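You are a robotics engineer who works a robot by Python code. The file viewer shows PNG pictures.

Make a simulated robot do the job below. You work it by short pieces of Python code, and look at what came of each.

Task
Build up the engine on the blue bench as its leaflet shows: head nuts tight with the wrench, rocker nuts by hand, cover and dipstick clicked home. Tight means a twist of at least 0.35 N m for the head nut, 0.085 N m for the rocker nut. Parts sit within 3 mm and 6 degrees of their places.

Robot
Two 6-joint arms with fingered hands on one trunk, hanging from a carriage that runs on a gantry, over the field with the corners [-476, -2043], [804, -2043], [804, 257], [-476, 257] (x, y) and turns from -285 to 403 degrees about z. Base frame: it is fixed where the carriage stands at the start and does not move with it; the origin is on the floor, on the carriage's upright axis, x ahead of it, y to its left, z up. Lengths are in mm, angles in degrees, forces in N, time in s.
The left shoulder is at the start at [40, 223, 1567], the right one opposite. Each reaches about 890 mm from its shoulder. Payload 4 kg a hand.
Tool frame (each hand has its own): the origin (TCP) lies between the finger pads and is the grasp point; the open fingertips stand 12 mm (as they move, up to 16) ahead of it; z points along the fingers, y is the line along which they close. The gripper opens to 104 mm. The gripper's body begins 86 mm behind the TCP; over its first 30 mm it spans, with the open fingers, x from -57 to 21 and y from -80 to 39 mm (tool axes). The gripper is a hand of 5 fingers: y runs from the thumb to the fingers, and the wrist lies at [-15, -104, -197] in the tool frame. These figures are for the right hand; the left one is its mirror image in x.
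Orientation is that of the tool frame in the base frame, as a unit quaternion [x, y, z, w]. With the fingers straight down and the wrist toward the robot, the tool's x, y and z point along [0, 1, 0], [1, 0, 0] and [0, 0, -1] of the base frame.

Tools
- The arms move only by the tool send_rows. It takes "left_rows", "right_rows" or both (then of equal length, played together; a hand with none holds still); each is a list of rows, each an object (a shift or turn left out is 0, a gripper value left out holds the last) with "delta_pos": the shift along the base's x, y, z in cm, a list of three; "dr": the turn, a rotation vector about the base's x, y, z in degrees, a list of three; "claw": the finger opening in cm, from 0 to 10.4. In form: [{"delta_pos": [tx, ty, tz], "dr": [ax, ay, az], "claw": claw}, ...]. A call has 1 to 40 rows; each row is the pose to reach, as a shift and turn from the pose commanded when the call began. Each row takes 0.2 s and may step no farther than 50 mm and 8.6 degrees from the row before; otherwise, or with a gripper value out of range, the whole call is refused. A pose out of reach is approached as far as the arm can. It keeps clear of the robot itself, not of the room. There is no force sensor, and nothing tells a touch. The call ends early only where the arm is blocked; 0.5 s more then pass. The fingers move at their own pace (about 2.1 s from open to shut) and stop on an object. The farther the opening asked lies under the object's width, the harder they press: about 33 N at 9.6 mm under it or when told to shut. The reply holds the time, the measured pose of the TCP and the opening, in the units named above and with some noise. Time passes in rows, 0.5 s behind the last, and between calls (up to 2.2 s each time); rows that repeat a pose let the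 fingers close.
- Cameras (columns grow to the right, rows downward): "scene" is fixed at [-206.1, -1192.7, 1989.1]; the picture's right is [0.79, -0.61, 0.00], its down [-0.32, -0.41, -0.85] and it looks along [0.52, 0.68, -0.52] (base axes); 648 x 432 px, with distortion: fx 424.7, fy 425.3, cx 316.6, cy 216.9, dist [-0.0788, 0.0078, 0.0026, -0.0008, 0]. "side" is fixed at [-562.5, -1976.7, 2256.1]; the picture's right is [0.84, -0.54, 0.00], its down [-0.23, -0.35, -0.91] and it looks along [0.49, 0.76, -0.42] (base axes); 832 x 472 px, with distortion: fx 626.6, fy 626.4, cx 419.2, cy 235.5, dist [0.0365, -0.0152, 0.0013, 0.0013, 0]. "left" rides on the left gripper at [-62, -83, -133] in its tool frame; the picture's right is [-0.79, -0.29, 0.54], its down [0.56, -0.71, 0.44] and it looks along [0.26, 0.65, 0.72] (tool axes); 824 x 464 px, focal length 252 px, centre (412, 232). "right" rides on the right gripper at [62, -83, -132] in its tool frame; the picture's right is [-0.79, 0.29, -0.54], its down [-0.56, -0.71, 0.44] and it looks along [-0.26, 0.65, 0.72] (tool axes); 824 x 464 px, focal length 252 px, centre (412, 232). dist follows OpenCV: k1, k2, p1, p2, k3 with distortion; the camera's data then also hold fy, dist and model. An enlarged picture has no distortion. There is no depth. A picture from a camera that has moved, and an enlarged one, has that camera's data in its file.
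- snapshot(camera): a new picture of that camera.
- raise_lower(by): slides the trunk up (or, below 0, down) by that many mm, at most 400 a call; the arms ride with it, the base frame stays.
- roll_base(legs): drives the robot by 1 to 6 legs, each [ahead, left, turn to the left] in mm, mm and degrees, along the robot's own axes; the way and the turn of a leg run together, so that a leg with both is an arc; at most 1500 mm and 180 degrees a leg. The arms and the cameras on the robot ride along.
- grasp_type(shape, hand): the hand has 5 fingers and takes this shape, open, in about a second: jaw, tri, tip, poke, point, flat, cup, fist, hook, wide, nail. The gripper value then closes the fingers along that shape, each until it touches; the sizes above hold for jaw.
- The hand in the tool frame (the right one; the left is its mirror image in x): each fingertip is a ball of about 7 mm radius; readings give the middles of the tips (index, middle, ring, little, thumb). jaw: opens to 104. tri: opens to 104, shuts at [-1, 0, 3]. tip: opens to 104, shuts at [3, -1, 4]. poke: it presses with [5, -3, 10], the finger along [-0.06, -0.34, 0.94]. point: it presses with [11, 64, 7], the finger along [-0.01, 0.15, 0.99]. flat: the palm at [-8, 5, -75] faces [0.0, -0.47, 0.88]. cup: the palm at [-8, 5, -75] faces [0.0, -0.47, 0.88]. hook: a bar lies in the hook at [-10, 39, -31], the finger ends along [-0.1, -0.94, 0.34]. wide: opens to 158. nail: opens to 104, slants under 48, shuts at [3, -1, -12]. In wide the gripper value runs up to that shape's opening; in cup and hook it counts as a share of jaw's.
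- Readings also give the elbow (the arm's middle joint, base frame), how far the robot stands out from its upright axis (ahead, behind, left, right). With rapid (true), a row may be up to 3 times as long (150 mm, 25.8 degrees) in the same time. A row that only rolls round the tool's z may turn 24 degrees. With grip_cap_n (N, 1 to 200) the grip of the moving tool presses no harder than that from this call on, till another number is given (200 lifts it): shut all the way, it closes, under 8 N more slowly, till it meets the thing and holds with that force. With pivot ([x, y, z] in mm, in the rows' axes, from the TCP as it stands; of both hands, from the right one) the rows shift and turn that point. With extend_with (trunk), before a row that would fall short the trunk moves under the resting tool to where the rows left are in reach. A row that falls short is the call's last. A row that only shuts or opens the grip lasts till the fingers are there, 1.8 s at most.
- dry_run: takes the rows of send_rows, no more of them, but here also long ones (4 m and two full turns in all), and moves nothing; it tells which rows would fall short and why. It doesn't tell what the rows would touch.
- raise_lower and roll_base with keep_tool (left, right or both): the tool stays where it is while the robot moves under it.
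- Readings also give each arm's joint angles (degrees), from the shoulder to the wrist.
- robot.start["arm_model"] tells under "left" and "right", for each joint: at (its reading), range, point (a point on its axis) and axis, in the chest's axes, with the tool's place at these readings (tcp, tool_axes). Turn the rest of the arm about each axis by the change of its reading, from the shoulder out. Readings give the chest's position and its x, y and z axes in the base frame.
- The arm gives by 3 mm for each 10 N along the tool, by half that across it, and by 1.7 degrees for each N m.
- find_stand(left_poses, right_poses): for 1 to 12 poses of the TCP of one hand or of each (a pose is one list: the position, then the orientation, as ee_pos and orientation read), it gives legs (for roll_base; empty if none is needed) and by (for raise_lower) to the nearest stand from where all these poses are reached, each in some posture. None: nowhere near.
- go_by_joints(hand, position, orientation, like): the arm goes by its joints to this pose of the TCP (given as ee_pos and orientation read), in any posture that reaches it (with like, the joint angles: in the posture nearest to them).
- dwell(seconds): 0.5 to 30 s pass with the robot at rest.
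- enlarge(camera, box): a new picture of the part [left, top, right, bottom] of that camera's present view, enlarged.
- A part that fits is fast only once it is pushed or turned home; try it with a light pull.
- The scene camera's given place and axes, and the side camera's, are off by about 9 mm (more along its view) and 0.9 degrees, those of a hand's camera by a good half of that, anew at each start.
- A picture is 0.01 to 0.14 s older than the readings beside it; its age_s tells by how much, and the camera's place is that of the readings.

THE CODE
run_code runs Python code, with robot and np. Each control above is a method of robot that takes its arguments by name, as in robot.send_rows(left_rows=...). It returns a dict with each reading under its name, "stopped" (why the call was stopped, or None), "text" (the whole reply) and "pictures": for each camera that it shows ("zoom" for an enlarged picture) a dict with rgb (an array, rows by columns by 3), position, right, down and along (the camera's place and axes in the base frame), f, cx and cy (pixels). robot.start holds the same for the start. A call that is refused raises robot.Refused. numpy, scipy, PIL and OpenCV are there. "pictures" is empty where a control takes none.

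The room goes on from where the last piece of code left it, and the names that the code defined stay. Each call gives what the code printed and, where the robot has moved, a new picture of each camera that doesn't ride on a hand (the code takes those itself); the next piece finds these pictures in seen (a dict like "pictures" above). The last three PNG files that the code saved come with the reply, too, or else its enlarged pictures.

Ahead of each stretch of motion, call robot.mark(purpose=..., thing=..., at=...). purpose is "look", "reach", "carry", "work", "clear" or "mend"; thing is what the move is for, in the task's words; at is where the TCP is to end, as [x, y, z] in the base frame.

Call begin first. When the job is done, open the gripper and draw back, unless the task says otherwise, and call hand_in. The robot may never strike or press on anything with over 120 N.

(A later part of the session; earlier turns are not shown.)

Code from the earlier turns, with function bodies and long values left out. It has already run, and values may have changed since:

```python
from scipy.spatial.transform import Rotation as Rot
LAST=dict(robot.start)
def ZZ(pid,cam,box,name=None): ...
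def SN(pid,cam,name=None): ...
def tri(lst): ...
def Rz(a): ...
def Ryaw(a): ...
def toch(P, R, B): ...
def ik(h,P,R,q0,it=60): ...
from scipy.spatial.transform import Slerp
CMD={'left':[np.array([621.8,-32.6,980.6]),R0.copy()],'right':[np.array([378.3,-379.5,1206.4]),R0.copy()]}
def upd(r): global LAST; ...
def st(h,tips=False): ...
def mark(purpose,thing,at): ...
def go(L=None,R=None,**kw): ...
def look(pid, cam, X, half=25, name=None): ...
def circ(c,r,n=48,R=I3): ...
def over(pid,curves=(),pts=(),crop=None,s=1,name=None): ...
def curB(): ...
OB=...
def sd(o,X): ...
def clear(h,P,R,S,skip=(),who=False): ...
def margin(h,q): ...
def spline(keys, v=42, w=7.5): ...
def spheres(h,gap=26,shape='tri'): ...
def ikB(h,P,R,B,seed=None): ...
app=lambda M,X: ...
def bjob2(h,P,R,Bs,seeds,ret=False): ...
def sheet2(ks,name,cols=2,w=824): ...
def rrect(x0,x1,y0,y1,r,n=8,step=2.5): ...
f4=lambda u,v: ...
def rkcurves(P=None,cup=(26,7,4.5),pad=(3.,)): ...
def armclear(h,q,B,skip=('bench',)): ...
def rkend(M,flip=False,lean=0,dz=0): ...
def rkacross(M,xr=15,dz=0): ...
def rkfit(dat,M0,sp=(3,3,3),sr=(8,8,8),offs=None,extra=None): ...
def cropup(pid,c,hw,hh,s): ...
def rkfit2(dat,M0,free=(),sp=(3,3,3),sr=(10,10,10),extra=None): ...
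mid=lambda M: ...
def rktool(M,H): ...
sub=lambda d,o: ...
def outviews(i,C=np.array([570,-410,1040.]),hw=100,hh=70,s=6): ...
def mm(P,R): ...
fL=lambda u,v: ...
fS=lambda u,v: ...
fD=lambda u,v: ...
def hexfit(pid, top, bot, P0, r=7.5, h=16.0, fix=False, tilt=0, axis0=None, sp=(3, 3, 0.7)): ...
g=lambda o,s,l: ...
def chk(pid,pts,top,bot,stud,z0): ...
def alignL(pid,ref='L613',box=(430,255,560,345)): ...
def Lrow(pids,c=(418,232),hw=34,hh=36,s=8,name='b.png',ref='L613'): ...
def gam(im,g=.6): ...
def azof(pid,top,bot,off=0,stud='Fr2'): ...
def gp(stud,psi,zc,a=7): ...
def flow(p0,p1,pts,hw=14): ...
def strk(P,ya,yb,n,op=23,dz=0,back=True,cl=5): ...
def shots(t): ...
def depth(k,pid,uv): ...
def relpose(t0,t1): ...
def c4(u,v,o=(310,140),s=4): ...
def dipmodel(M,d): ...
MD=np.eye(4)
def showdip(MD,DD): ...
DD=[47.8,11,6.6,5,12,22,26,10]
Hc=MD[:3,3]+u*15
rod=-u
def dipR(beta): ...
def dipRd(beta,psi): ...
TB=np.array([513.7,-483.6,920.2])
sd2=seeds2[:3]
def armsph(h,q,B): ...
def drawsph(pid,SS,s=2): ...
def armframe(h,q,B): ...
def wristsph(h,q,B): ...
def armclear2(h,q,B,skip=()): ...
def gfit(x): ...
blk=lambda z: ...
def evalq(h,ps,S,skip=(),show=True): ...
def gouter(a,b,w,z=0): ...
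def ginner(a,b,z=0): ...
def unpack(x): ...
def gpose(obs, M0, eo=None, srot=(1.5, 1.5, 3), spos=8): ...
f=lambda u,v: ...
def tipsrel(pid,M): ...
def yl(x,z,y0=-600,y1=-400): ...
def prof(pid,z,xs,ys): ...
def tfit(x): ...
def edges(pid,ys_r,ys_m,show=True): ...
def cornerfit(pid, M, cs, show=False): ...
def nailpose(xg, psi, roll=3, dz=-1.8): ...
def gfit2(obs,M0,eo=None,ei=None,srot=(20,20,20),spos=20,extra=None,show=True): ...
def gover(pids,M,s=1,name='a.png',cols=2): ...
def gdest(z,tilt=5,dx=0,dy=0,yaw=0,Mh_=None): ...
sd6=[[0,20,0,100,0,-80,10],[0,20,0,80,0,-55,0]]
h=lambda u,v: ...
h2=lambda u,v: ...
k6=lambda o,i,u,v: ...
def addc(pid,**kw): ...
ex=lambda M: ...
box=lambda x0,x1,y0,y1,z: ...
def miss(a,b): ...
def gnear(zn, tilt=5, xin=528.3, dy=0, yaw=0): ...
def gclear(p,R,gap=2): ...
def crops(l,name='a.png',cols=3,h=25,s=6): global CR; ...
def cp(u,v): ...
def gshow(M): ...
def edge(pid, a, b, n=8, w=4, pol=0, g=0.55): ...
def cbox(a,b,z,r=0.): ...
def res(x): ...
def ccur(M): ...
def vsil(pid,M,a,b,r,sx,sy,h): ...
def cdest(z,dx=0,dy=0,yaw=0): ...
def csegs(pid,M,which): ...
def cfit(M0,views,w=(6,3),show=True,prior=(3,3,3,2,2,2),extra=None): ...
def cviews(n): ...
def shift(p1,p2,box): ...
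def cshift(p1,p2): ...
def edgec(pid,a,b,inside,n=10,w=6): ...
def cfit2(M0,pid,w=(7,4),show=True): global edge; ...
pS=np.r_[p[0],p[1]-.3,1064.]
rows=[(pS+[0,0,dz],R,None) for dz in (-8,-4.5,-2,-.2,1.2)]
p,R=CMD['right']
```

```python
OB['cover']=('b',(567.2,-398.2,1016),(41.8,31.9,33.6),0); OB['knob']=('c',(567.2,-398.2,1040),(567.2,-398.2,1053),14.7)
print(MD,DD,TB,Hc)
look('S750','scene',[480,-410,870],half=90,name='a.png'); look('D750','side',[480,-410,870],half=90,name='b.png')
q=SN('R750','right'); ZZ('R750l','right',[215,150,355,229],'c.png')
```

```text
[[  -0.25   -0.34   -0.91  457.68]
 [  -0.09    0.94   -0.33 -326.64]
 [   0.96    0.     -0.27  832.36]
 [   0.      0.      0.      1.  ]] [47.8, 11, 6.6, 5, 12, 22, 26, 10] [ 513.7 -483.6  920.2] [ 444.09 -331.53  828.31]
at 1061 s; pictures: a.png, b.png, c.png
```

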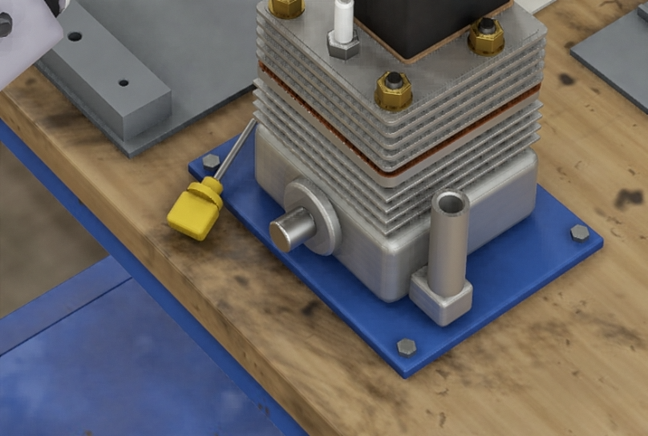

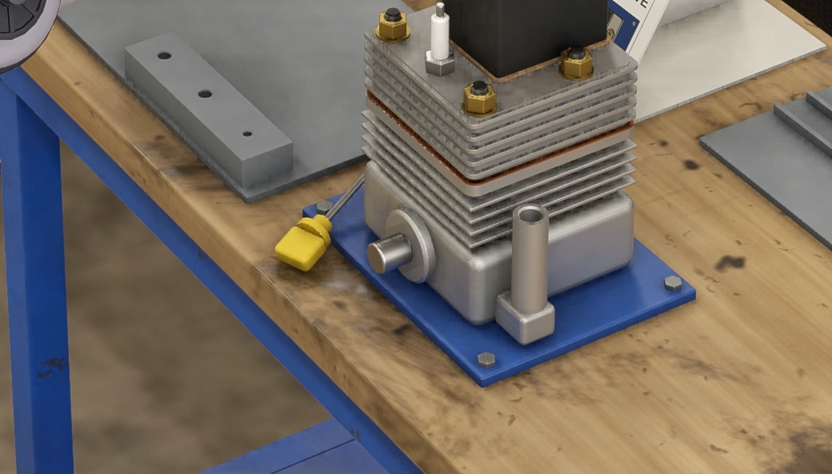

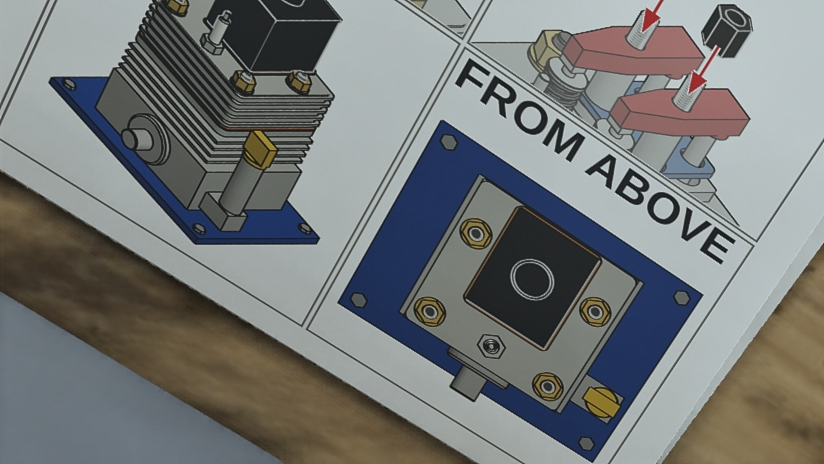

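```python
look('S750b','scene',[505,-465,925],half=30); look('D750b','side',[505,-465,925],half=30)
def rr(hw,z,r=6,c=(549.1,-398.2)):
    P,_=rrect(c[0]-hw,c[0]+hw,c[1]-hw,c[1]+hw,r,n=8,step=2.); return np.c_[P,np.full(len(P),z)]
cs=[(rr(60,980.4),(0,255,0)),(rr(60,936.4),(0,255,0)),(rr(60,934.4),(255,0,255)),(rr(60,926.4),(0,255,255)),(circ(TB,11),(255,0,0)),(circ(TB,7),(255,0,0))]
over('S750b',cs,s=2,name='a.png'); over('D750b',cs,s=2,name='b.png')
print(curB(),sd2,sd6 if 'sd6' in globals() else None)
```

```text
[np.float64(99.0), np.float64(-122.3), np.float64(9.369074186264607), np.float64(1515.2)] [[0, 20, 0, 80, 0, -55, 0], [0, 20, 0, 80, 70, -55, -90], [0, 20, 0, 80, -70, -55, 60]] [[0, 20, 0, 100, 0, -80, 10], [0, 20, 0, 80, 0, -55, 0]]
at 1061 s; pictures: a.png, b.png
```

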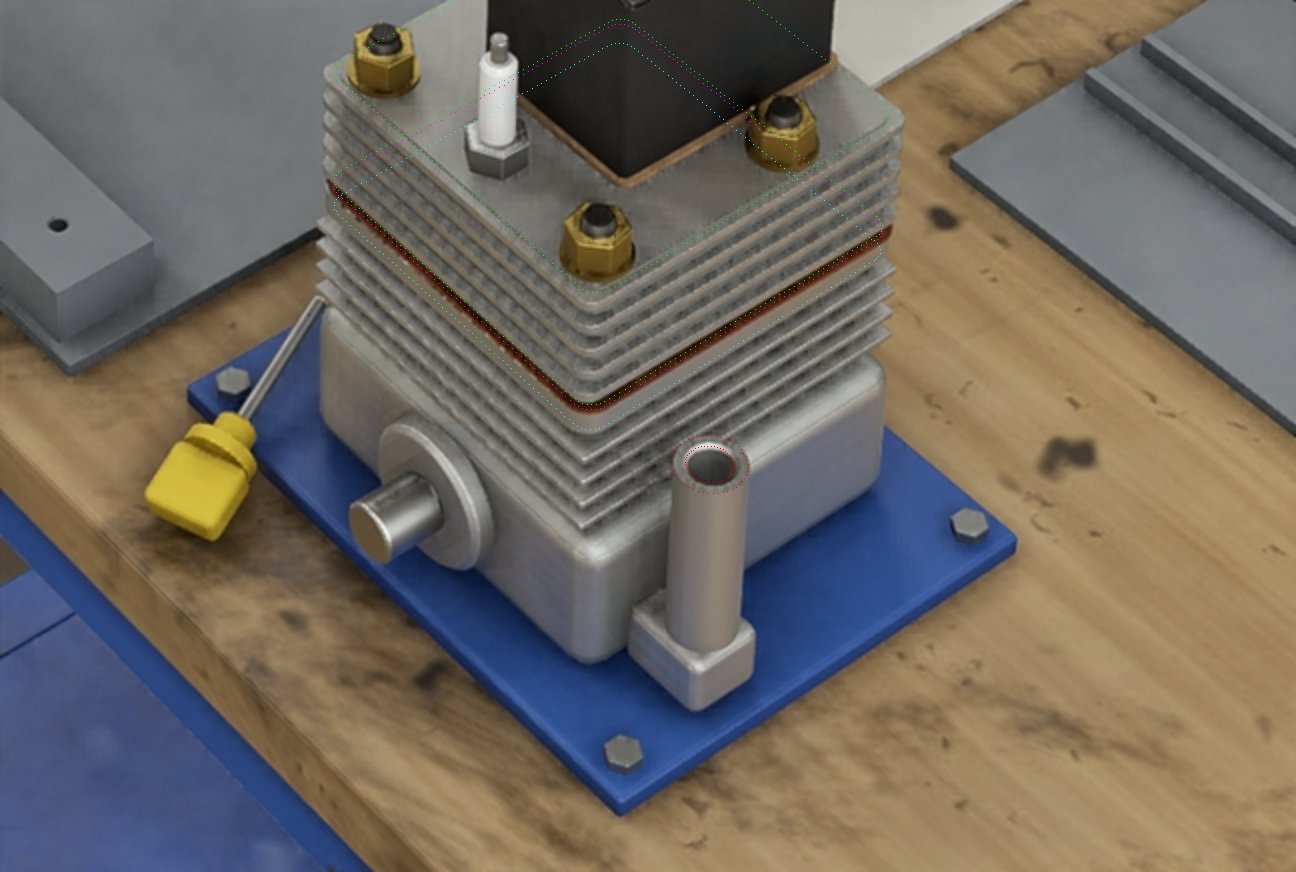

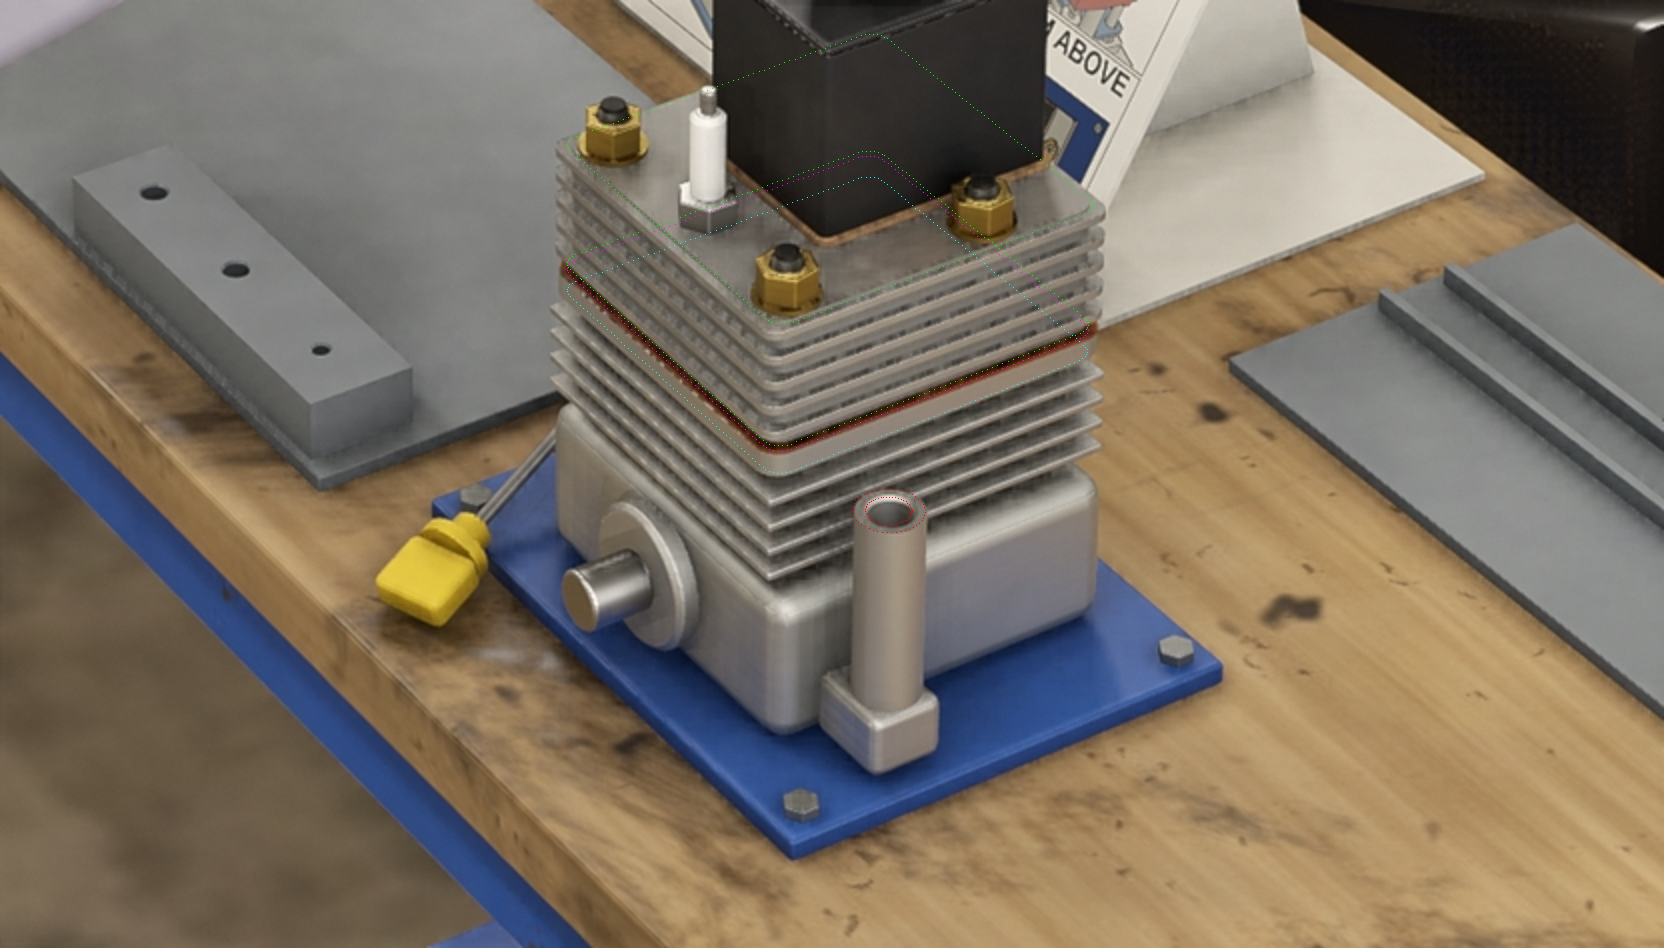

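```python
OB['engine']=('b',(549.1,-398.2,903),(63,63,77.4),0); OB['tube']=('c',(513.7,-483.6,830),(513.7,-483.6,909.2),11)
for k in ['v1','pd1','rs1','v2','pd2','rs2','gplate','rod1','rod2','rk1','rk2','rn1','rn2','block']: OB.pop(k,None)
def RG(g,l,pitch=0): return Rz(g)@Rot.from_euler('x',l,degrees=True).as_matrix()@Rot.from_euler('y',-pitch,degrees=True).as_matrix()@Ryaw(0)
BALL=np.array([2.5,0,3.5])
B=curB()
print('grip1')
for beta in (25,35,45,55):
    Rp=dipR(beta); pp=Hc+3*rod-Rp@BALL; print('beta',beta,'pick',ikB('right',pp,Rp,B),clear('right',pp,Rp,spheres('right',36,'tip'),skip=('bench',),who=True))
    for g in (-50,-40,-25,0,25,40):
        R=RG(g,105.6-beta); o=[]
        for z in (995,936):
            p=np.r_[TB[:2],z]-R@BALL; m,q=ikB('right',p,R,B); o.append((m,clear('right',p,R,spheres('right',25,'tip'),skip=('tube',),who=True),armclear2('right',q,B) if q is not None else None))
        print('  g',g,o,q)
print('grip2')
for l in (15,25,35,50,70):
    for g in (-50,-40,0,40,50):
        R=RG(g,l); p=np.r_[TB[:2],938]-R@BALL; m,q=ikB('right',p,R,B)
        print('l',l,'g',g,m,clear('right',p,R,spheres('right',10,'tip'),skip=('tube',),who=True),clear('right',p,R,spheres('right',18,'tip'),skip=('tube',),who=True),armclear2('right',q,B) if q is not None else None,q)
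```

```text
grip1
beta 25 pick (np.float64(29.1), array([ -14.,   16.,    0.,   85.,   63.,  -65., -129.])) (np.float64(-0.9), 'crank')
  g -50 [(-99, (np.float64(5.4), 'nD'), None), (-99, (np.float64(-0.4), 'engine'), None)] None
  g -40 [(-99, (np.float64(7.8), 'engine'), None), (-99, (np.float64(2.0), 'engine'), None)] None
  g -25 [(-99, (np.float64(10.9), 'engine'), None), (np.float64(-1.9), (np.float64(6.4), 'engine'), (95.0, 'bench'))] [ -5.  35.   0.  34. 162. -66. -54.]
  g 0 [(np.float64(18.9), (np.float64(17.8), 'engine'), (129.0, 'bench')), (-99, (np.float64(13.5), 'engine'), None)] None
  g 25 [(-99, (np.float64(13.5), 'engine'), None), (-99, (np.float64(5.1), 'engine'), None)] None
  g 40 [(-99, (np.float64(11.2), 'engine'), None), (-99, (np.float64(0.9), 'engine'), None)] None
beta 35 pick (np.float64(26.9), array([ -17.,   18.,    0.,   85.,   73.,  -57., -141.])) (np.float64(-1.3), 'crank')
  g -50 [(-99, (np.float64(5.7), 'nD'), None), (-99, (np.float64(-0.2), 'engine'), None)] None
  g -40 [(-99, (np.float64(8.0), 'engine'), None), (-99, (np.float64(2.4), 'engine'), None)] None
  g -25 [(-99, (np.float64(11.2), 'engine'), None), (np.float64(-2.2), (np.float64(6.8), 'engine'), (120.0, 'bench'))] [-16.  38.   0.  55. 162. -47. -55.]
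  g 0 [(np.float64(17.5), (np.float64(18.3), 'engine'), (166.0, 'bench')), (-99, (np.float64(13.1), 'engine'), None)] None
  g 25 [(-99, (np.float64(13.1), 'engine'), None), (-99, (np.float64(4.8), 'engine'), None)] None
  g 40 [(-99, (np.float64(10.8), 'engine'), None), (-99, (np.float64(0.5), 'engine'), None)] None
beta 45 pick (np.float64(10.2), array([ -19.,   20.,    0.,   81.,   87.,  -52., -158.])) (np.float64(-0.5), 'crank')
  g -50 [(-99, (np.float64(6.0), 'nD'), None), (-99, (np.float64(0.1), 'engine'), None)] None
  g -40 [(-99, (np.float64(8.4), 'engine'), None), (-99, (np.float64(2.7), 'engine'), None)] None
  g -25 [(-99, (np.float64(11.6), 'engine'), None), (np.float64(1.9), (np.float64(7.2), 'engine'), (148.0, 'bench'))] [-22.  42.   0.  69. 158. -31. -53.]
  g 0 [(np.float64(14.5), (np.float64(18.5), 'engine'), (189.0, 'engine')), (np.float64(20.5), (np.float64(12.7), 'engine'), (135.0, 'bench'))] [ -5.  41.   0.  50. 131. -61. -45.]
  g 25 [(np.float64(19.2), (np.float64(12.7), 'engine'), (196.0, 'bench')), (-99, (np.float64(4.4), 'engine'), None)] None
  g 40 [(-99, (np.float64(10.5), 'engine'), None), (-99, (np.float64(0.3), 'engine'), None)] None
beta 55 pick (-99, None) (np.float64(1.1), 'crank')
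  g -50 [(-99, (np.float64(6.3), 'nD'), None), (-99, (np.float64(0.3), 'engine'), None)] None
  g -40 [(-99, (np.float64(8.7), 'engine'), None), (-99, (np.float64(3.0), 'engine'), None)] None
  g -25 [(np.float64(-8.2), (np.float64(12.0), 'engine'), (175.0, 'cover')), (np.float64(3.7), (np.float64(7.5), 'engine'), (152.0, 'engine'))] [-28.  44.   0.  84. 137. -14. -35.]
  g 0 [(np.float64(11.7), (np.float64(18.1), 'engine'), (189.0, 'engine')), (np.float64(18.5), (np.float64(12.4), 'engine'), (163.0, 'engine'))] [-14.  44.   0.  68. 125. -46. -39.]
  g 25 [(np.float64(16.4), (np.float64(12.3), 'engine'), (197.0, 'cover')), (np.float64(21.9), (np.float64(4.2), 'engine'), (169.0, 'bench'))] [ 11.  39.   0.  41. 105. -80. -52.]
  g 40 [(np.float64(19.6), (np.float64(10.1), 'engine'), (194.0, 'cover')), (-99, (np.float64(0.0), 'engine'), None)] None
grip2
l 15 g -50 30.0 (np.float64(-3.1), 'engine') (np.float64(-4.0), 'engine') (95.0, 'plug') [-24.  17.   0.  99. -19. -49.  84.]
l 15 g -40 33.6 (np.float64(2.8), 'engine') (np.float64(1.2), 'engine') (99.0, 'plug') [-25.  21.   0. 100. -12. -44.  75.]
l 15 g 0 22.5 (np.float64(11.9), 'engine') (np.float64(11.9), 'engine') (116.0, 'cover') [-26.  36.   0. 100.  38. -32.  18.]
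l 15 g 40 19.3 (np.float64(-4.9), 'engine') (np.float64(-5.9), 'engine') (123.0, 'cover') [-13.  43.   0.  88.  81. -55. -44.]
l 15 g 50 20.1 (np.float64(-10.1), 'engine') (np.float64(-11.3), 'engine') (125.0, 'cover') [ -8.  42.   0.  83.  82. -64. -54.]
l 25 g -50 26.5 (np.float64(1.3), 'engine') (np.float64(-0.8), 'engine') (116.0, 'plug') [-28.  20.   0.  97. -20. -37.  95.]
l 25 g -40 20.6 (np.float64(5.8), 'engine') (np.float64(3.8), 'engine') (121.0, 'plug') [-29.  24.   0.  97. -10. -31.  84.]
l 25 g 0 18.3 (np.float64(11.9), 'engine') (np.float64(11.9), 'engine') (126.0, 'cover') [-26.  41.   0.  96.  63. -28.   6.]
l 25 g 40 19.9 (np.float64(-0.1), 'engine') (np.float64(-2.0), 'engine') (135.0, 'cover') [ -5.  42.   0.  76.  89. -65. -48.]
l 25 g 50 21.4 (np.float64(-6.0), 'engine') (np.float64(-7.2), 'engine') (136.0, 'cover') [  1.  40.   0.  71.  87. -75. -57.]
l 35 g -50 11.8 (np.float64(3.3), 'engine') (np.float64(0.9), 'engine') (126.0, 'engine') [-30.  22.   0.  91. -30. -22. 114.]
l 35 g -40 5.8 (np.float64(7.8), 'engine') (np.float64(5.6), 'engine') (131.0, 'engine') [-31.  26.   0.  92. -13. -16.  95.]
l 35 g 0 17.9 (np.float64(12.1), 'engine') (np.float64(12.1), 'engine') (139.0, 'cover') [-23.  45.   0.  89.  94. -29. -15.]
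l 35 g 40 21.3 (np.float64(1.5), 'engine') (np.float64(-0.5), 'engine') (151.0, 'cover') [  4.  40.   0.  62.  93. -76. -52.]
l 35 g 50 23.2 (np.float64(-2.2), 'engine') (np.float64(-4.4), 'engine') (147.0, 'cover') [ 12.  37.   0.  53.  87. -86. -60.]
l 50 g -50 -99 (np.float64(5.3), 'engine') (np.float64(3.0), 'engine') None None
l 50 g -40 -99 (np.float64(7.8), 'engine') (np.float64(5.2), 'engine') None None
l 50 g 0 18.2 (np.float64(12.4), 'engine') (np.float64(12.4), 'engine') (169.0, 'engine') [-15.  45.   0.  69. 124. -45. -38.]
l 50 g 40 -99 (np.float64(3.6), 'engine') (np.float64(1.6), 'engine') None None
l 50 g 50 -99 (np.float64(-0.3), 'engine') (np.float64(-2.7), 'engine') None None
l 70 g -50 -99 (np.float64(5.6), 'engine') (np.float64(2.5), 'engine') None None
l 70 g -40 -99 (np.float64(7.2), 'engine') (np.float64(4.6), 'engine') None None
l 70 g 0 -99 (np.float64(13.1), 'engine') (np.float64(13.1), 'engine') None None
l 70 g 40 -99 (np.float64(5.4), 'engine') (np.float64(2.8), 'engine') None None
l 70 g 50 -99 (np.float64(1.6), 'engine') (np.float64(-0.8), 'engine') None None
at 1061 s; pictures: none, as the robot has not moved
```

```python
import itertools,time
B=curB()
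Bs=np.array(list(itertools.product(np.arange(-100,301,50.),np.arange(-750,1,50.),np.arange(-10,81,10.),[1400.,1460,1515])))
print(len(Bs))
seeds=[[0,20,0,80,70,-55,-90],[0,30,0,60,120,-55,-40],[0,20,0,80,0,-55,0],[0,20,0,80,-20,-45,80],[-10,30,0,80,100,-40,-10]]
def poses(beta,sg,g1=30,g2=-40,l2=30):
    Rp=dipR(beta); P=[(Hc+3*rod-Rp@BALL,Rp)]; l=105.6-beta
    for z,g in ((1000,0),(936,0),(936,sg*g1)): R=RG(g,l); P.append((np.r_[TB[:2],z]-R@BALL,R))
    for g in (sg*g2,sg*g2/2,0,sg*15): R=RG(g,l2); P.append((np.r_[TB[:2],936]-R@BALL,R))
    return P
RES={}; t0=time.time()
for beta,sg,l2 in [(35,1,25),(45,1,25),(35,-1,45),(45,-1,45),(45,1,45)]:
    m=np.full(len(Bs),99.); 
    for p,R in poses(beta,sg,l2=l2):
        ix=np.where(m>8)[0]
        if len(ix): m[ix]=np.minimum(m[ix],bjob2('right',p,R,Bs[ix],seeds))
    RES[beta,sg,l2]=m; d=np.hypot(Bs[:,0]-B[0],Bs[:,1]-B[1])+4*np.abs(Bs[:,2]-B[2])+np.abs(Bs[:,3]-B[3])
    print(beta,sg,l2,'best',m.max().round(1),Bs[m.argmax()],'n>15',(m>15).sum(),round(time.time()-t0))
    for th in (12,16,20):
        ix=np.where(m>th)[0]
        if len(ix): k=ix[d[ix].argmin()]; print('   >',th,Bs[k],m[k].round(1))
```

```text
4320
35 1 25 best 15.9 [   0. -300.   20. 1460.] n>15 1 5
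   > 12 [ 200. -200.    0. 1515.] 13.4
45 1 25 best 18.2 [ -50. -300.   20. 1460.] n>15 12 10
   > 12 [ 100. -200.   10. 1515.] 15.8
   > 16 [ 100. -150.    0. 1460.] 16.7
35 -1 45 best 16.4 [  50. -150.    0. 1460.] n>15 5 15
   > 12 [ 100. -200.    0. 1515.] 13.2
   > 16 [  50. -150.    0. 1460.] 16.4
45 -1 45 best 15.1 [   0. -150.    0. 1400.] n>15 1 19
   > 12 [ 100. -150.  -10. 1460.] 14.4
45 1 45 best 17.4 [ -50. -250.   10. 1400.] n>15 8 24
   > 12 [ 100. -150.    0. 1460.] 12.9
   > 16 [   0. -250.   10. 1460.] 16.4
at 1061 s; pictures: none, as the robot has not moved
```

```python
def evalB(ps,B,q,S,skip=(),show=False,h='right'):
    o=[]; q=np.array(q,float)
    for p,R,_ in ps:
        q0=q; q,e=ik(h,*toch(p,R,B),q); c=clear(h,p,R,S,skip,who=True); ac=armclear2(h,q,B); o.append((margin(h,q) if e<.3 else -99,np.abs(q-q0).max(),c[0],ac[0]))
        if show: print(p.round(0),'m %.0f step %.0f'%o[-1][:2],float(c[0]),c[1],ac,q.round(0))
    o=np.array(o); return (round(o[:,0].min(),1),round(o[:,1].max()),round(o[:,2].min(),1),o[:,3].min()),q
def at(z,g,l,dxy=(0,0)): R=RG(g,l); return np.r_[TB[:2]+np.array(dxy),z]-R@BALL,R
def seq(beta,g1=30,g2=-40,l2=25,gi=0):
    Rp=dipR(beta); pp=Hc+3*rod-Rp@BALL; l=105.6-beta; p0,R0_=np.array([568,-399,1100.]),Ryaw(1)
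    sl=lambda A,Bq,t:Slerp([0,1],Rot.from_matrix([A,Bq]))(t).as_matrix()
    S={}
    S['topick']=spline([(p0,R0_),(np.array([470,-370,1075.]),sl(R0_,Rp,.35)),(np.array([420,-340,960.]),sl(R0_,Rp,.8)),(pp+[-12,-4,45],Rp),(pp,Rp)],v=40,w=8)
    pi_,Ri=at(1000,gi,l)
    S['totube']=spline([(pp,Rp),(pp+[-10,-4,40],Rp),(np.array([415,-380,940.]),sl(Rp,Ri,.3)),(np.array([440,-480,1000.]),sl(Rp,Ri,.75)),(pi_,Ri)],v=40,w=8)
    S['insert']=spline([(pi_,Ri),at(940,gi,l),at(940,g1,l)],v=15,w=8)
    a=at(940,g1,l); b=(a[0]-35*a[1][:,2],a[1]); c=at(938,g2,l2); d=(c[0]-35*c[1][:,2],c[1])
    S['regrip']=spline([a,b,(np.r_[TB[0],TB[1]-35,965],sl(a[1],c[1],.5)),d,c],v=20,w=8)
    S['turn']=spline([c,at(938,20,l2)],v=20,w=6)
    return S
def test(B1,beta,**k):
    S=seq(beta,**k); m,q=ikB('right',np.array([568,-399,1100.]),Ryaw(1),B1,seed=LAST['right_joint angles']); out=[]
    for nm,ps in S.items():
        r,q=evalB(ps,B1,q,spheres('right',25 if nm!='turn' else 10,'tip'),skip=('tube','bench')); out.append((nm,len(ps))+tuple(float(v) for v in r))
    print(np.round(B1,0),beta,k,out)
for B1 in ([99,-122.3,9.4,1515],[99,-122.3,9.4,1450],[100,-200,9.4,1515],[110,-220,9.4,1515],[80,-240,15,1515],[120,-200,5,1515]):
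    for beta in (40,45): test(B1,beta)
```

```text
[  99. -122.    9. 1515.] 40 {} [('topick', 16, 4.5, 15.0, 1.8, 60.0), ('totube', 19, 9.4, 11.0, 16.1, 82.0), ('insert', 8, -99.0, 20.0, 3.1, 126.0), ('regrip', 14, -99.0, 39.0, 2.1, 120.0), ('turn', 11, 14.5, 12.0, 7.8, 122.0)]
[  99. -122.    9. 1515.] 45 {} [('topick', 16, 4.7, 16.0, 2.3, 67.0), ('totube', 19, 6.0, 12.0, 15.7, 92.0), ('insert', 8, -99.0, 25.0, 3.0, 141.0), ('regrip', 14, -99.0, 140.0, 2.1, 126.0), ('turn', 11, -99.0, 29.0, 7.8, 126.0)]
[  99. -122.    9. 1450.] 40 {} [('topick', 16, -99.0, 16.0, 1.8, 66.0), ('totube', 19, -99.0, 12.0, 16.1, 77.0), ('insert', 8, -99.0, 25.0, 3.1, 125.0), ('regrip', 14, -99.0, 135.0, 2.1, 123.0), ('turn', 11, 9.7, 13.0, 7.8, 127.0)]
[  99. -122.    9. 1450.] 45 {} [('topick', 16, -99.0, 17.0, 2.3, 75.0), ('totube', 19, -99.0, 13.0, 15.7, 90.0), ('insert', 8, 7.2, 11.0, 3.0, 142.0), ('regrip', 14, -4.7, 56.0, 2.1, 123.0), ('turn', 11, 9.7, 13.0, 7.8, 127.0)]
[ 100. -200.    9. 1515.] 40 {} [('topick', 16, 3.0, 11.0, 1.8, 62.0), ('totube', 19, 14.0, 11.0, 16.1, 80.0), ('insert', 8, -99.0, 25.0, 3.1, 125.0), ('regrip', 14, -99.0, 108.0, 2.1, 141.0), ('turn', 11, -99.0, 3.0, 7.8, 493.0)]
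[ 100. -200.    9. 1515.] 45 {} [('topick', 16, 3.1, 12.0, 2.3, 71.0), ('totube', 19, 12.7, 11.0, 15.7, 93.0), ('insert', 8, 18.8, 12.0, 3.0, 141.0), ('regrip', 14, 15.8, 24.0, 2.1, 114.0), ('turn', 11, 22.6, 9.0, 7.8, 117.0)]
[ 110. -220.    9. 1515.] 40 {} [('topick', 16, -3.0, 11.0, 1.8, 62.0), ('totube', 19, 14.9, 11.0, 16.1, 80.0), ('insert', 8, 19.8, 14.0, 3.1, 125.0), ('regrip', 14, -99.0, 28.0, 2.1, 114.0), ('turn', 11, 21.4, 8.0, 7.8, 116.0)]
[ 110. -220.    9. 1515.] 45 {} [('topick', 16, -4.2, 11.0, 2.3, 72.0), ('totube', 19, 13.8, 12.0, 15.7, 93.0), ('insert', 8, 19.7, 10.0, 3.0, 142.0), ('regrip', 14, 16.8, 24.0, 2.1, 114.0), ('turn', 11, 21.4, 8.0, 7.8, 116.0)]
[  80 -240   15 1515] 40 {} [('topick', 16, 0.6, 11.0, 1.8, 64.0), ('totube', 19, 10.7, 11.0, 16.1, 79.0), ('insert', 8, 18.8, 14.0, 3.1, 125.0), ('regrip', 14, -99.0, 30.0, 2.1, 120.0), ('turn', 11, 22.0, 9.0, 7.8, 122.0)]
[  80 -240   15 1515] 45 {} [('topick', 16, -0.7, 11.0, 2.3, 73.0), ('totube', 19, 10.2, 12.0, 15.7, 92.0), ('insert', 8, 18.2, 10.0, 3.0, 142.0), ('regrip', 14, 12.8, 27.0, 2.1, 120.0), ('turn', 11, 22.0, 9.0, 7.8, 122.0)]
[ 120 -200    5 1515] 40 {} [('topick', 16, -2.4, 11.0, 1.8, 61.0), ('totube', 19, 16.2, 11.0, 16.1, 81.0), ('insert', 8, -99.0, 33.0, 3.1, 125.0), ('regrip', 14, -99.0, 143.0, 2.1, 109.0), ('turn', 11, 21.4, 8.0, 7.8, 113.0)]
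[ 120 -200    5 1515] 45 {} [('topick', 16, -3.3, 11.0, 2.3, 70.0), ('totube', 19, 15.1, 11.0, 15.7, 94.0), ('insert', 8, 21.2, 11.0, 3.0, 141.0), ('regrip', 14, 19.0, 21.0, 2.1, 109.0), ('turn', 11, 21.4, 8.0, 7.8, 113.0)]
at 1061 s; pictures: none, as the robot has not moved
```

```python
pc_=tri([('S750b',np.array([372,531])/2.),('D750b',np.array([583,601])/2.)]) if 0 else None
Ry90=Rot.from_euler('y',90,degrees=True).as_matrix()
def cyl(x0,x1,r,y=-398.2,z=856): return [(circ([x,y,z],r,R=Ry90),(0,255,0)) for x in (x0,x1)]
cs=cyl(458,481,10)+cyl(481,487,24)+dipmodel(MD,DD)+[(rr(64,880,8),(255,0,255))]
over('S750b',cs,s=2,name='a.png'); over('D750b',cs,s=2,name='b.png')
```

```text
at 1061 s; pictures: a.png, b.png
```

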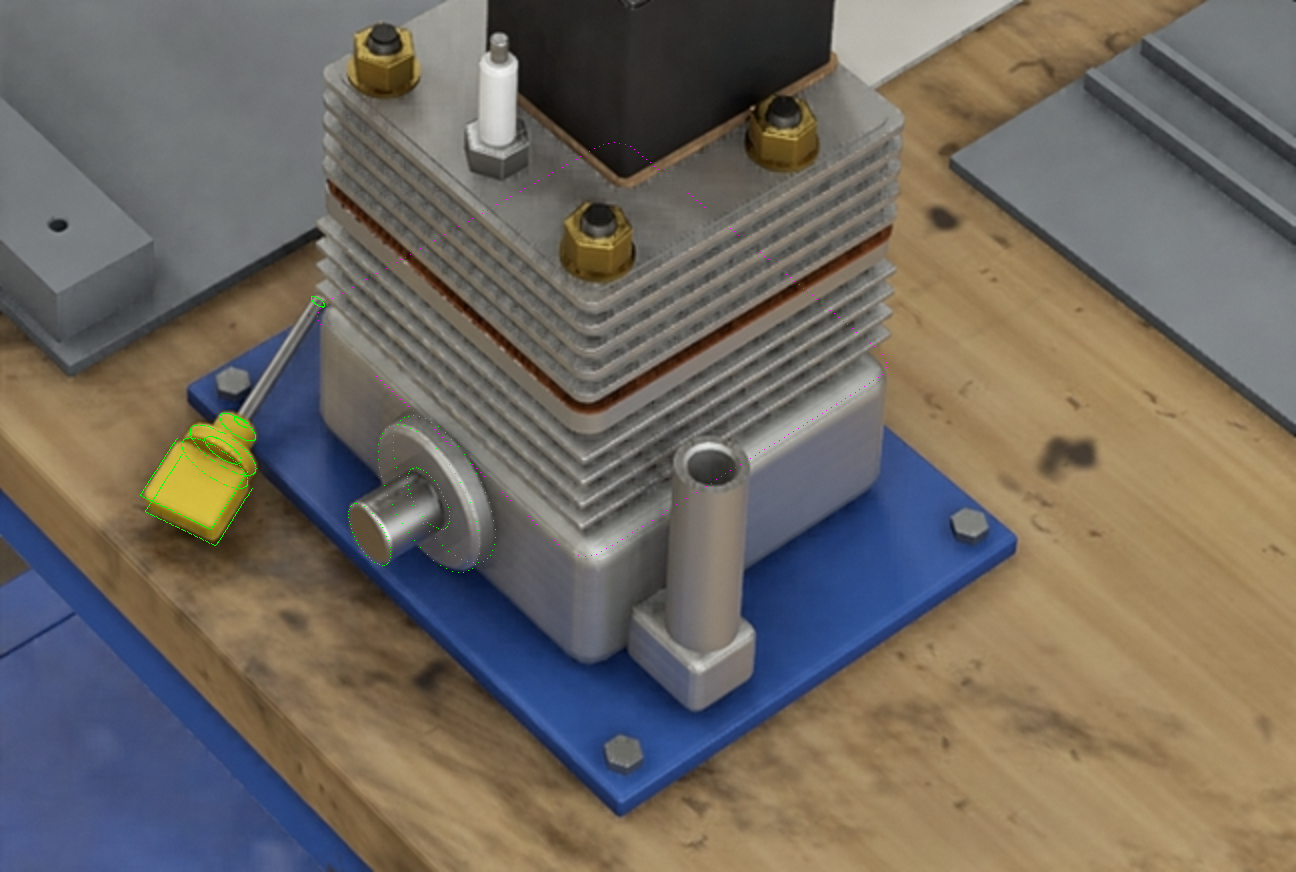

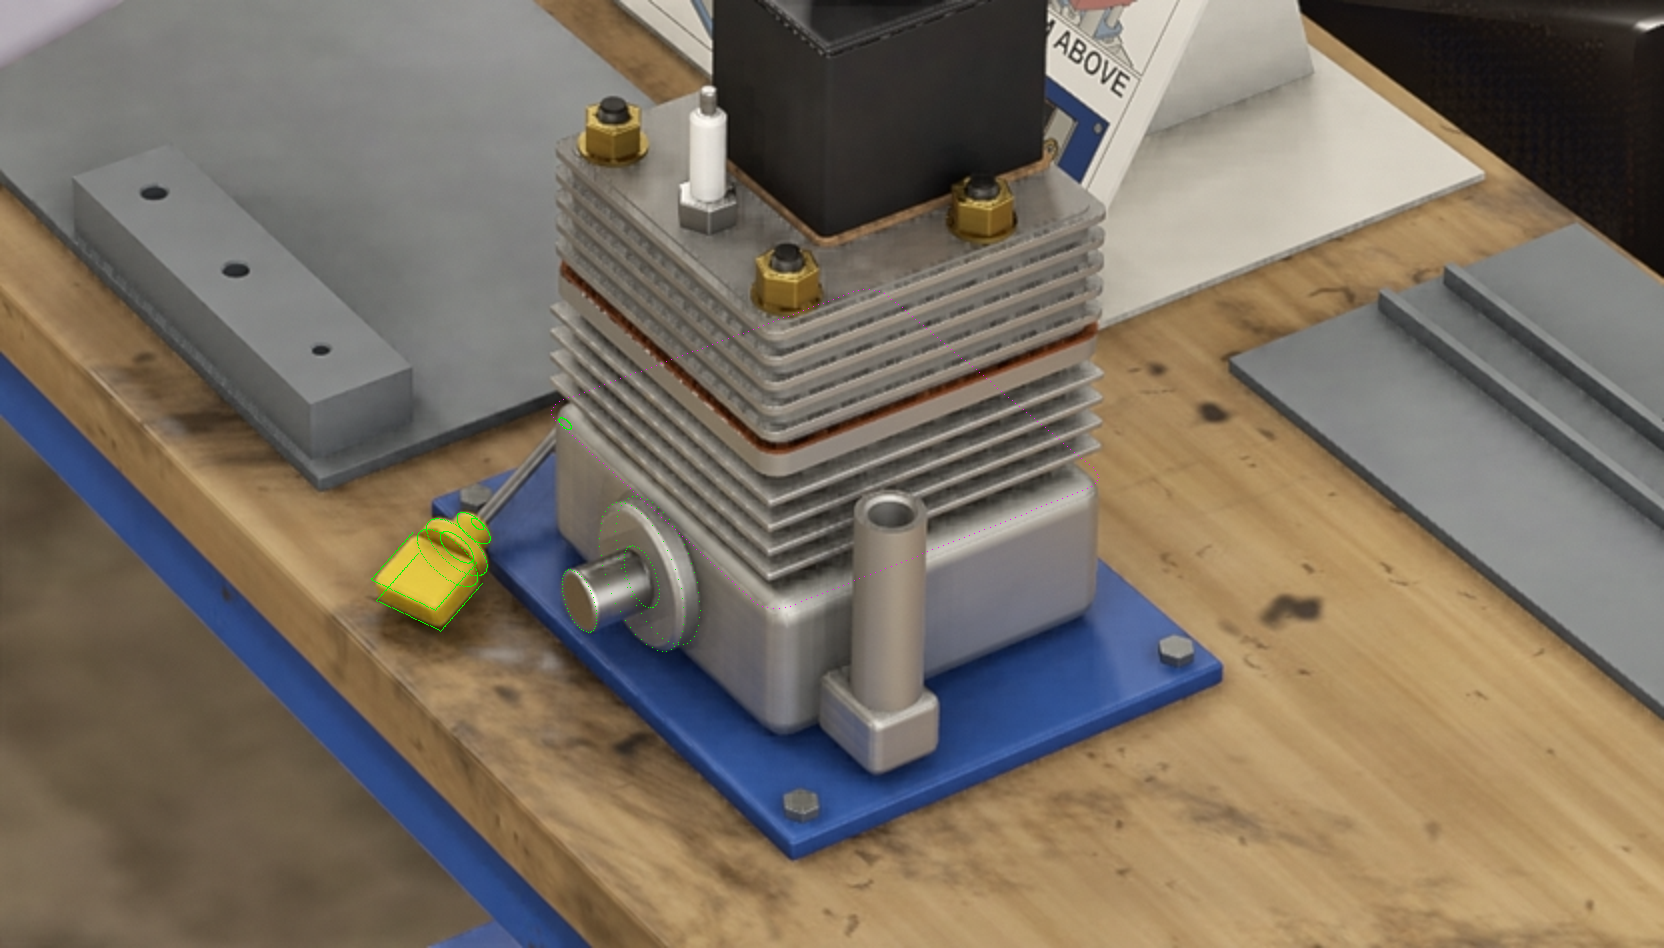

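```python
OB['crank']=('c',(464,-398.2,856),(481,-398.2,856),11.5); OB['boss']=('b',(484,-398.2,856),(3.5,24,24),0); OB['plate']=('b',(549.1,-398.2,824),(80,102,4),0)
beta=45; Rp=dipR(beta); G=Hc+3*rod; pp=G-Rp@BALL; print(G,pp)
S36=spheres('right',38,'tip'); X=pp+S36[:,:3]@Rp.T
for k,o in OB.items():
    d=sd(o,X)-S36[:,3]
    if d.min()<40: print(k,d.min().round(1),S36[d.argmin()])
sl=lambda A,Bq,t:Slerp([0,1],Rot.from_matrix([A,Bq]))(t).as_matrix()
p,R=CMD['right']; q0=np.array(LAST['right_joint angles']); B=curB(); ph=pp+np.array([-22,-8,62.])
best=[]
rng=np.random.default_rng(0)
for i in range(60):
    a=np.array([rng.uniform(470,530),rng.uniform(-440,-330),rng.uniform(1070,1092)]); b=np.array([rng.uniform(410,460),rng.uniform(-420,-300),rng.uniform(960,1030)]); ta=rng.uniform(.1,.4); tb=rng.uniform(.5,.85)
    ps=spline([(p+[0,0,17],R),(a,sl(R,Rp,ta)),(b,sl(R,Rp,tb)),(ph,Rp)],v=40,w=8)
    r,_=evalB(ps,B,q0,spheres('right',40,'tri')); best.append((min(r[0],r[2]),r,len(ps),a.round(),b.round(),round(ta,2),round(tb,2)))
best.sort(key=lambda x:-x[0])
for b in best[:6]: print(b)
```

```text
[ 446.81 -330.55  829.12] [ 446.14 -330.79  833.36]
bench -1.4 [ 5.  26.5  4.   8. ]
engine 20.8 [  0.  -26.2   3.5   8. ]
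crank 13.8 [  0.   -37.12 -26.33   9.67]
boss 22.4 [  0.  -26.2   3.5   8. ]
plate 4.1 [  0.  -26.2   3.5   8. ]
(np.float64(11.5), (np.float64(11.5), 20, np.float64(14.2), np.float64(111.0)), 17, array([ 513., -438., 1087.]), array([ 436., -309.,  965.]), 0.35, 0.52)
(np.float64(9.6), (np.float64(10.4), 22, np.float64(9.6), np.float64(111.0)), 15, array([ 507., -432., 1075.]), array([ 439., -373., 1029.]), 0.38, 0.55)
(np.float64(9.1), (np.float64(9.1), 23, np.float64(9.7), np.float64(111.0)), 16, array([ 489., -419., 1085.]), array([ 420., -351., 1002.]), 0.39, 0.53)
(np.float64(8.8), (np.float64(11.2), 20, np.float64(8.8), np.float64(111.0)), 15, array([ 504., -430., 1079.]), array([ 414., -363.,  990.]), 0.23, 0.71)
(np.float64(8.8), (np.float64(8.8), 17, np.float64(13.1), np.float64(111.0)), 15, array([ 512., -418., 1091.]), array([ 444., -356., 1019.]), 0.25, 0.67)
(np.float64(8.7), (np.float64(8.7), 17, np.float64(10.5), np.float64(111.0)), 16, array([ 515., -385., 1082.]), array([ 449., -370., 1011.]), 0.31, 0.83)
at 1061 s; pictures: none, as the robot has not moved
```

```python
RZ7=Rz(7.1); Rp=dipR(45)@RZ7; pp=G-Rp@BALL; ph=pp+np.array([-22,-8,62.])
print(ikB('right',pp,Rp,B,seed=[-19,20,0,81,87,-52,-158]))
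for sgn in (1,): print(Rp@np.array([5,40,0.])/40.3,MD[:3,1])
best=[]
for i in range(80):
    a=np.array([rng.uniform(490,530),rng.uniform(-440,-400),rng.uniform(1078,1092)]); b=np.array([rng.uniform(415,455),rng.uniform(-400,-340),rng.uniform(960,1030)]); ta=rng.uniform(.15,.35); tb=rng.uniform(.5,.8)
    ps=spline([(p+[0,0,15],R),(a,sl(R,Rp,ta)),(b,sl(R,Rp,tb)),(ph,Rp)],v=40,w=8)
    r,_=evalB(ps,B,q0,spheres('right',42,'tri')); best.append((min(r[0],r[2])-.4*len(ps),r,len(ps),a.round(),b.round(),round(ta,2),round(tb,2),ps))
best.sort(key=lambda x:-x[0])
for b in best[:4]: print(b[:-1])
rows=[(p+[0,0,2],R,42),(p+[0,0,8],R,None),(p+[0,0,15],R,None)]+best[0][-1]
o=evalq('right',rows[2:],spheres('right',42,'tri')); print(clear('right',ph,Rp,spheres('right',104,'tip'),who=True))
```

```text
(np.float64(9.6), array([ -19.,   20.,    0.,   79.,   95.,  -50., -158.]))
[-0.34  0.94 -0.  ] [-0.34  0.94  0.  ]
(np.float64(6.0), (np.float64(12.0), 20, np.float64(12.5), np.float64(118.0)), 15, array([ 526., -422., 1089.]), array([ 434., -357.,  982.]), 0.33, 0.58)
(np.float64(5.7), (np.float64(11.3), 21, np.float64(13.0), np.float64(118.0)), 14, array([ 523., -435., 1090.]), array([ 436., -355.,  979.]), 0.19, 0.75)
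(np.float64(5.3999999999999995), (np.float64(11.0), 24, np.float64(12.5), np.float64(118.0)), 14, array([ 511., -424., 1089.]), array([ 434., -356., 1000.]), 0.35, 0.63)
(np.float64(5.2), (np.float64(10.8), 26, np.float64(13.6), np.float64(118.0)), 14, array([ 501., -425., 1091.]), array([ 429., -374.,  981.]), 0.35, 0.61)
[ 568. -399. 1085.] 1 m 17 step 3 16.6 knob (184.0, 'cover') [-11.  20.   0. 123.  10. -74.  20.]
[ 564. -411. 1087.] 8 m 16 step 7 17.1 knob (185.0, 'cover') [-16.  26.   0. 124.  14. -67.  17.]
[ 557. -417. 1088.] 15 m 14 step 8 14.4 knob (188.0, 'cover') [-21.  31.   0. 126.  17. -59.  14.]
[ 546. -421. 1088.] 22 m 13 step 8 12.5 knob (192.0, 'cover') [-26.  36.   0. 127.  18. -51.  11.]
[ 534. -422. 1089.] 29 m 12 step 8 14.7 knob (198.0, 'cover') [-31.  41.   0. 128.  19. -42.   8.]
[ 519. -420. 1086.] 37 m 12 step 8 21.4 knob (203.0, 'cover') [-37.  45.   0. 128.  18. -34.   5.]
[ 494. -405. 1065.] 43 m 12 step 15 13.1 cover (197.0, 'cover') [-40.  39.   0. 128.  20. -30.  -9.]
[ 470. -389. 1039.] 48 m 13 step 17 21.1 cover (189.0, 'cover') [-41.  32.   0. 127.  27. -28. -27.]
[ 450. -372. 1012.] 54 m 15 step 18 24.5 nA (186.0, 'cover') [-42.  26.   0. 125.  35. -27. -45.]
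[ 435. -358.  983.] 61 m 16 step 20 23.0 engine (178.0, 'plug') [-42.  23.   0. 122.  47. -26. -65.]
[ 431. -353.  964.] 68 m 16 step 18 27.6 engine (167.0, 'engine') [-41.  24.   0. 119.  60. -26. -83.]
[ 429. -348.  947.] 76 m 18 step 17 34.6 engine (155.0, 'engine') [ -39.   25.    0.  115.   72.  -28. -100.]
[ 427. -344.  930.] 83 m 21 step 15 39.0 engine (145.0, 'engine') [ -37.   26.    0.  110.   82.  -31. -115.]
[ 425. -342.  916.] 91 m 26 step 13 42.7 engine (136.0, 'engine') [ -34.   27.    0.  106.   88.  -36. -128.]
[ 425. -340.  904.] 98 m 30 step 10 42.8 crank (128.0, 'engine') [ -32.   27.    0.  102.   92.  -41. -138.]
[ 424. -339.  895.] 105 m 21 step 9 36.9 crank (118.0, 'engine') [ -30.   27.    0.   98.   93.  -46. -147.]
min margin 12.0 max step 20 min clear 12.5 arm 118
(np.float64(19.4), 'crank')
at 1061 s; pictures: none, as the robot has not moved
```

```python
_,_,_,a,b,ta,tb,_=best[0]
ps=spline([(p+[0,0,15],R),(a+[0,0,1],sl(R,Rp,ta)),(b+[-2,0,2],sl(R,Rp,tb)),(ph,Rp)],v=30,w=7)
o=evalq('right',ps,spheres('right',42,'tri'),show=False); assert o[:,0].min()>9 and o[:,2].min()>10
mark('clear','cover',p+[0,0,15])
r=go(R=[(p+[0,0,1.5],R,42),(p+[0,0,7],R,None),(p+[0,0,15],R,None)])
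mark('reach','dipstick',pp)
r=go(R=ps,cap=200)
upd(robot.grasp_type(shape='tip',hand='right')); st('right',True)
SN('R751','right','a.png'); look('R751z','right',app(MD,np.array([0,0,-10.])),half=45,name='b.png'); look('S751','scene',[567,-398,1020],half=70); cshift('S746','S751'); look('L751','left',[455,-330,850],half=40,name='c.png')
```

```text
min margin 11.7 max step 16 min clear 14.0 arm 118
right t 1062.2 pos [ 568.4 -400.1 1084.3] yaw 1.1 err [ 0.13 -1.36 -0.9 ] [ 0.1  -0.17 -0.05] gap 36.6 q [-12, 20, 0, 123, 10, -73, 20]
right t 1066.3 pos [ 423.1 -338.4  895.1] yaw 104.7 err [-1.14  0.69 -0.25] [-0.08 -0.21 -0.06] gap 40.4 q [-30, 27, 0, 98, 93, -46, -147]
right t 1067.2 pos [ 423.3 -338.7  895.3] yaw 104.7 err [-0.94  0.39 -0.05] [-0.1   0.   -0.04] gap 98.8 q [-30, 27, 0, 98, 93, -46, -147]
   tips [[11.1, 57.3, 3.1], [-10.9, -4.5, -44.2], [-26.2, -7.0, -56.7], [-42.0, -9.5, -61.7], [0.2, -59.5, 2.0]]
S746 S751 [[0.0, 0.04], [0.13, -1.2], [-0.01, 0.08], [0.03, -0.03], [0.02, 0.09]]
at 1067 s; pictures: scene, side, a.png, b.png, c.png
```

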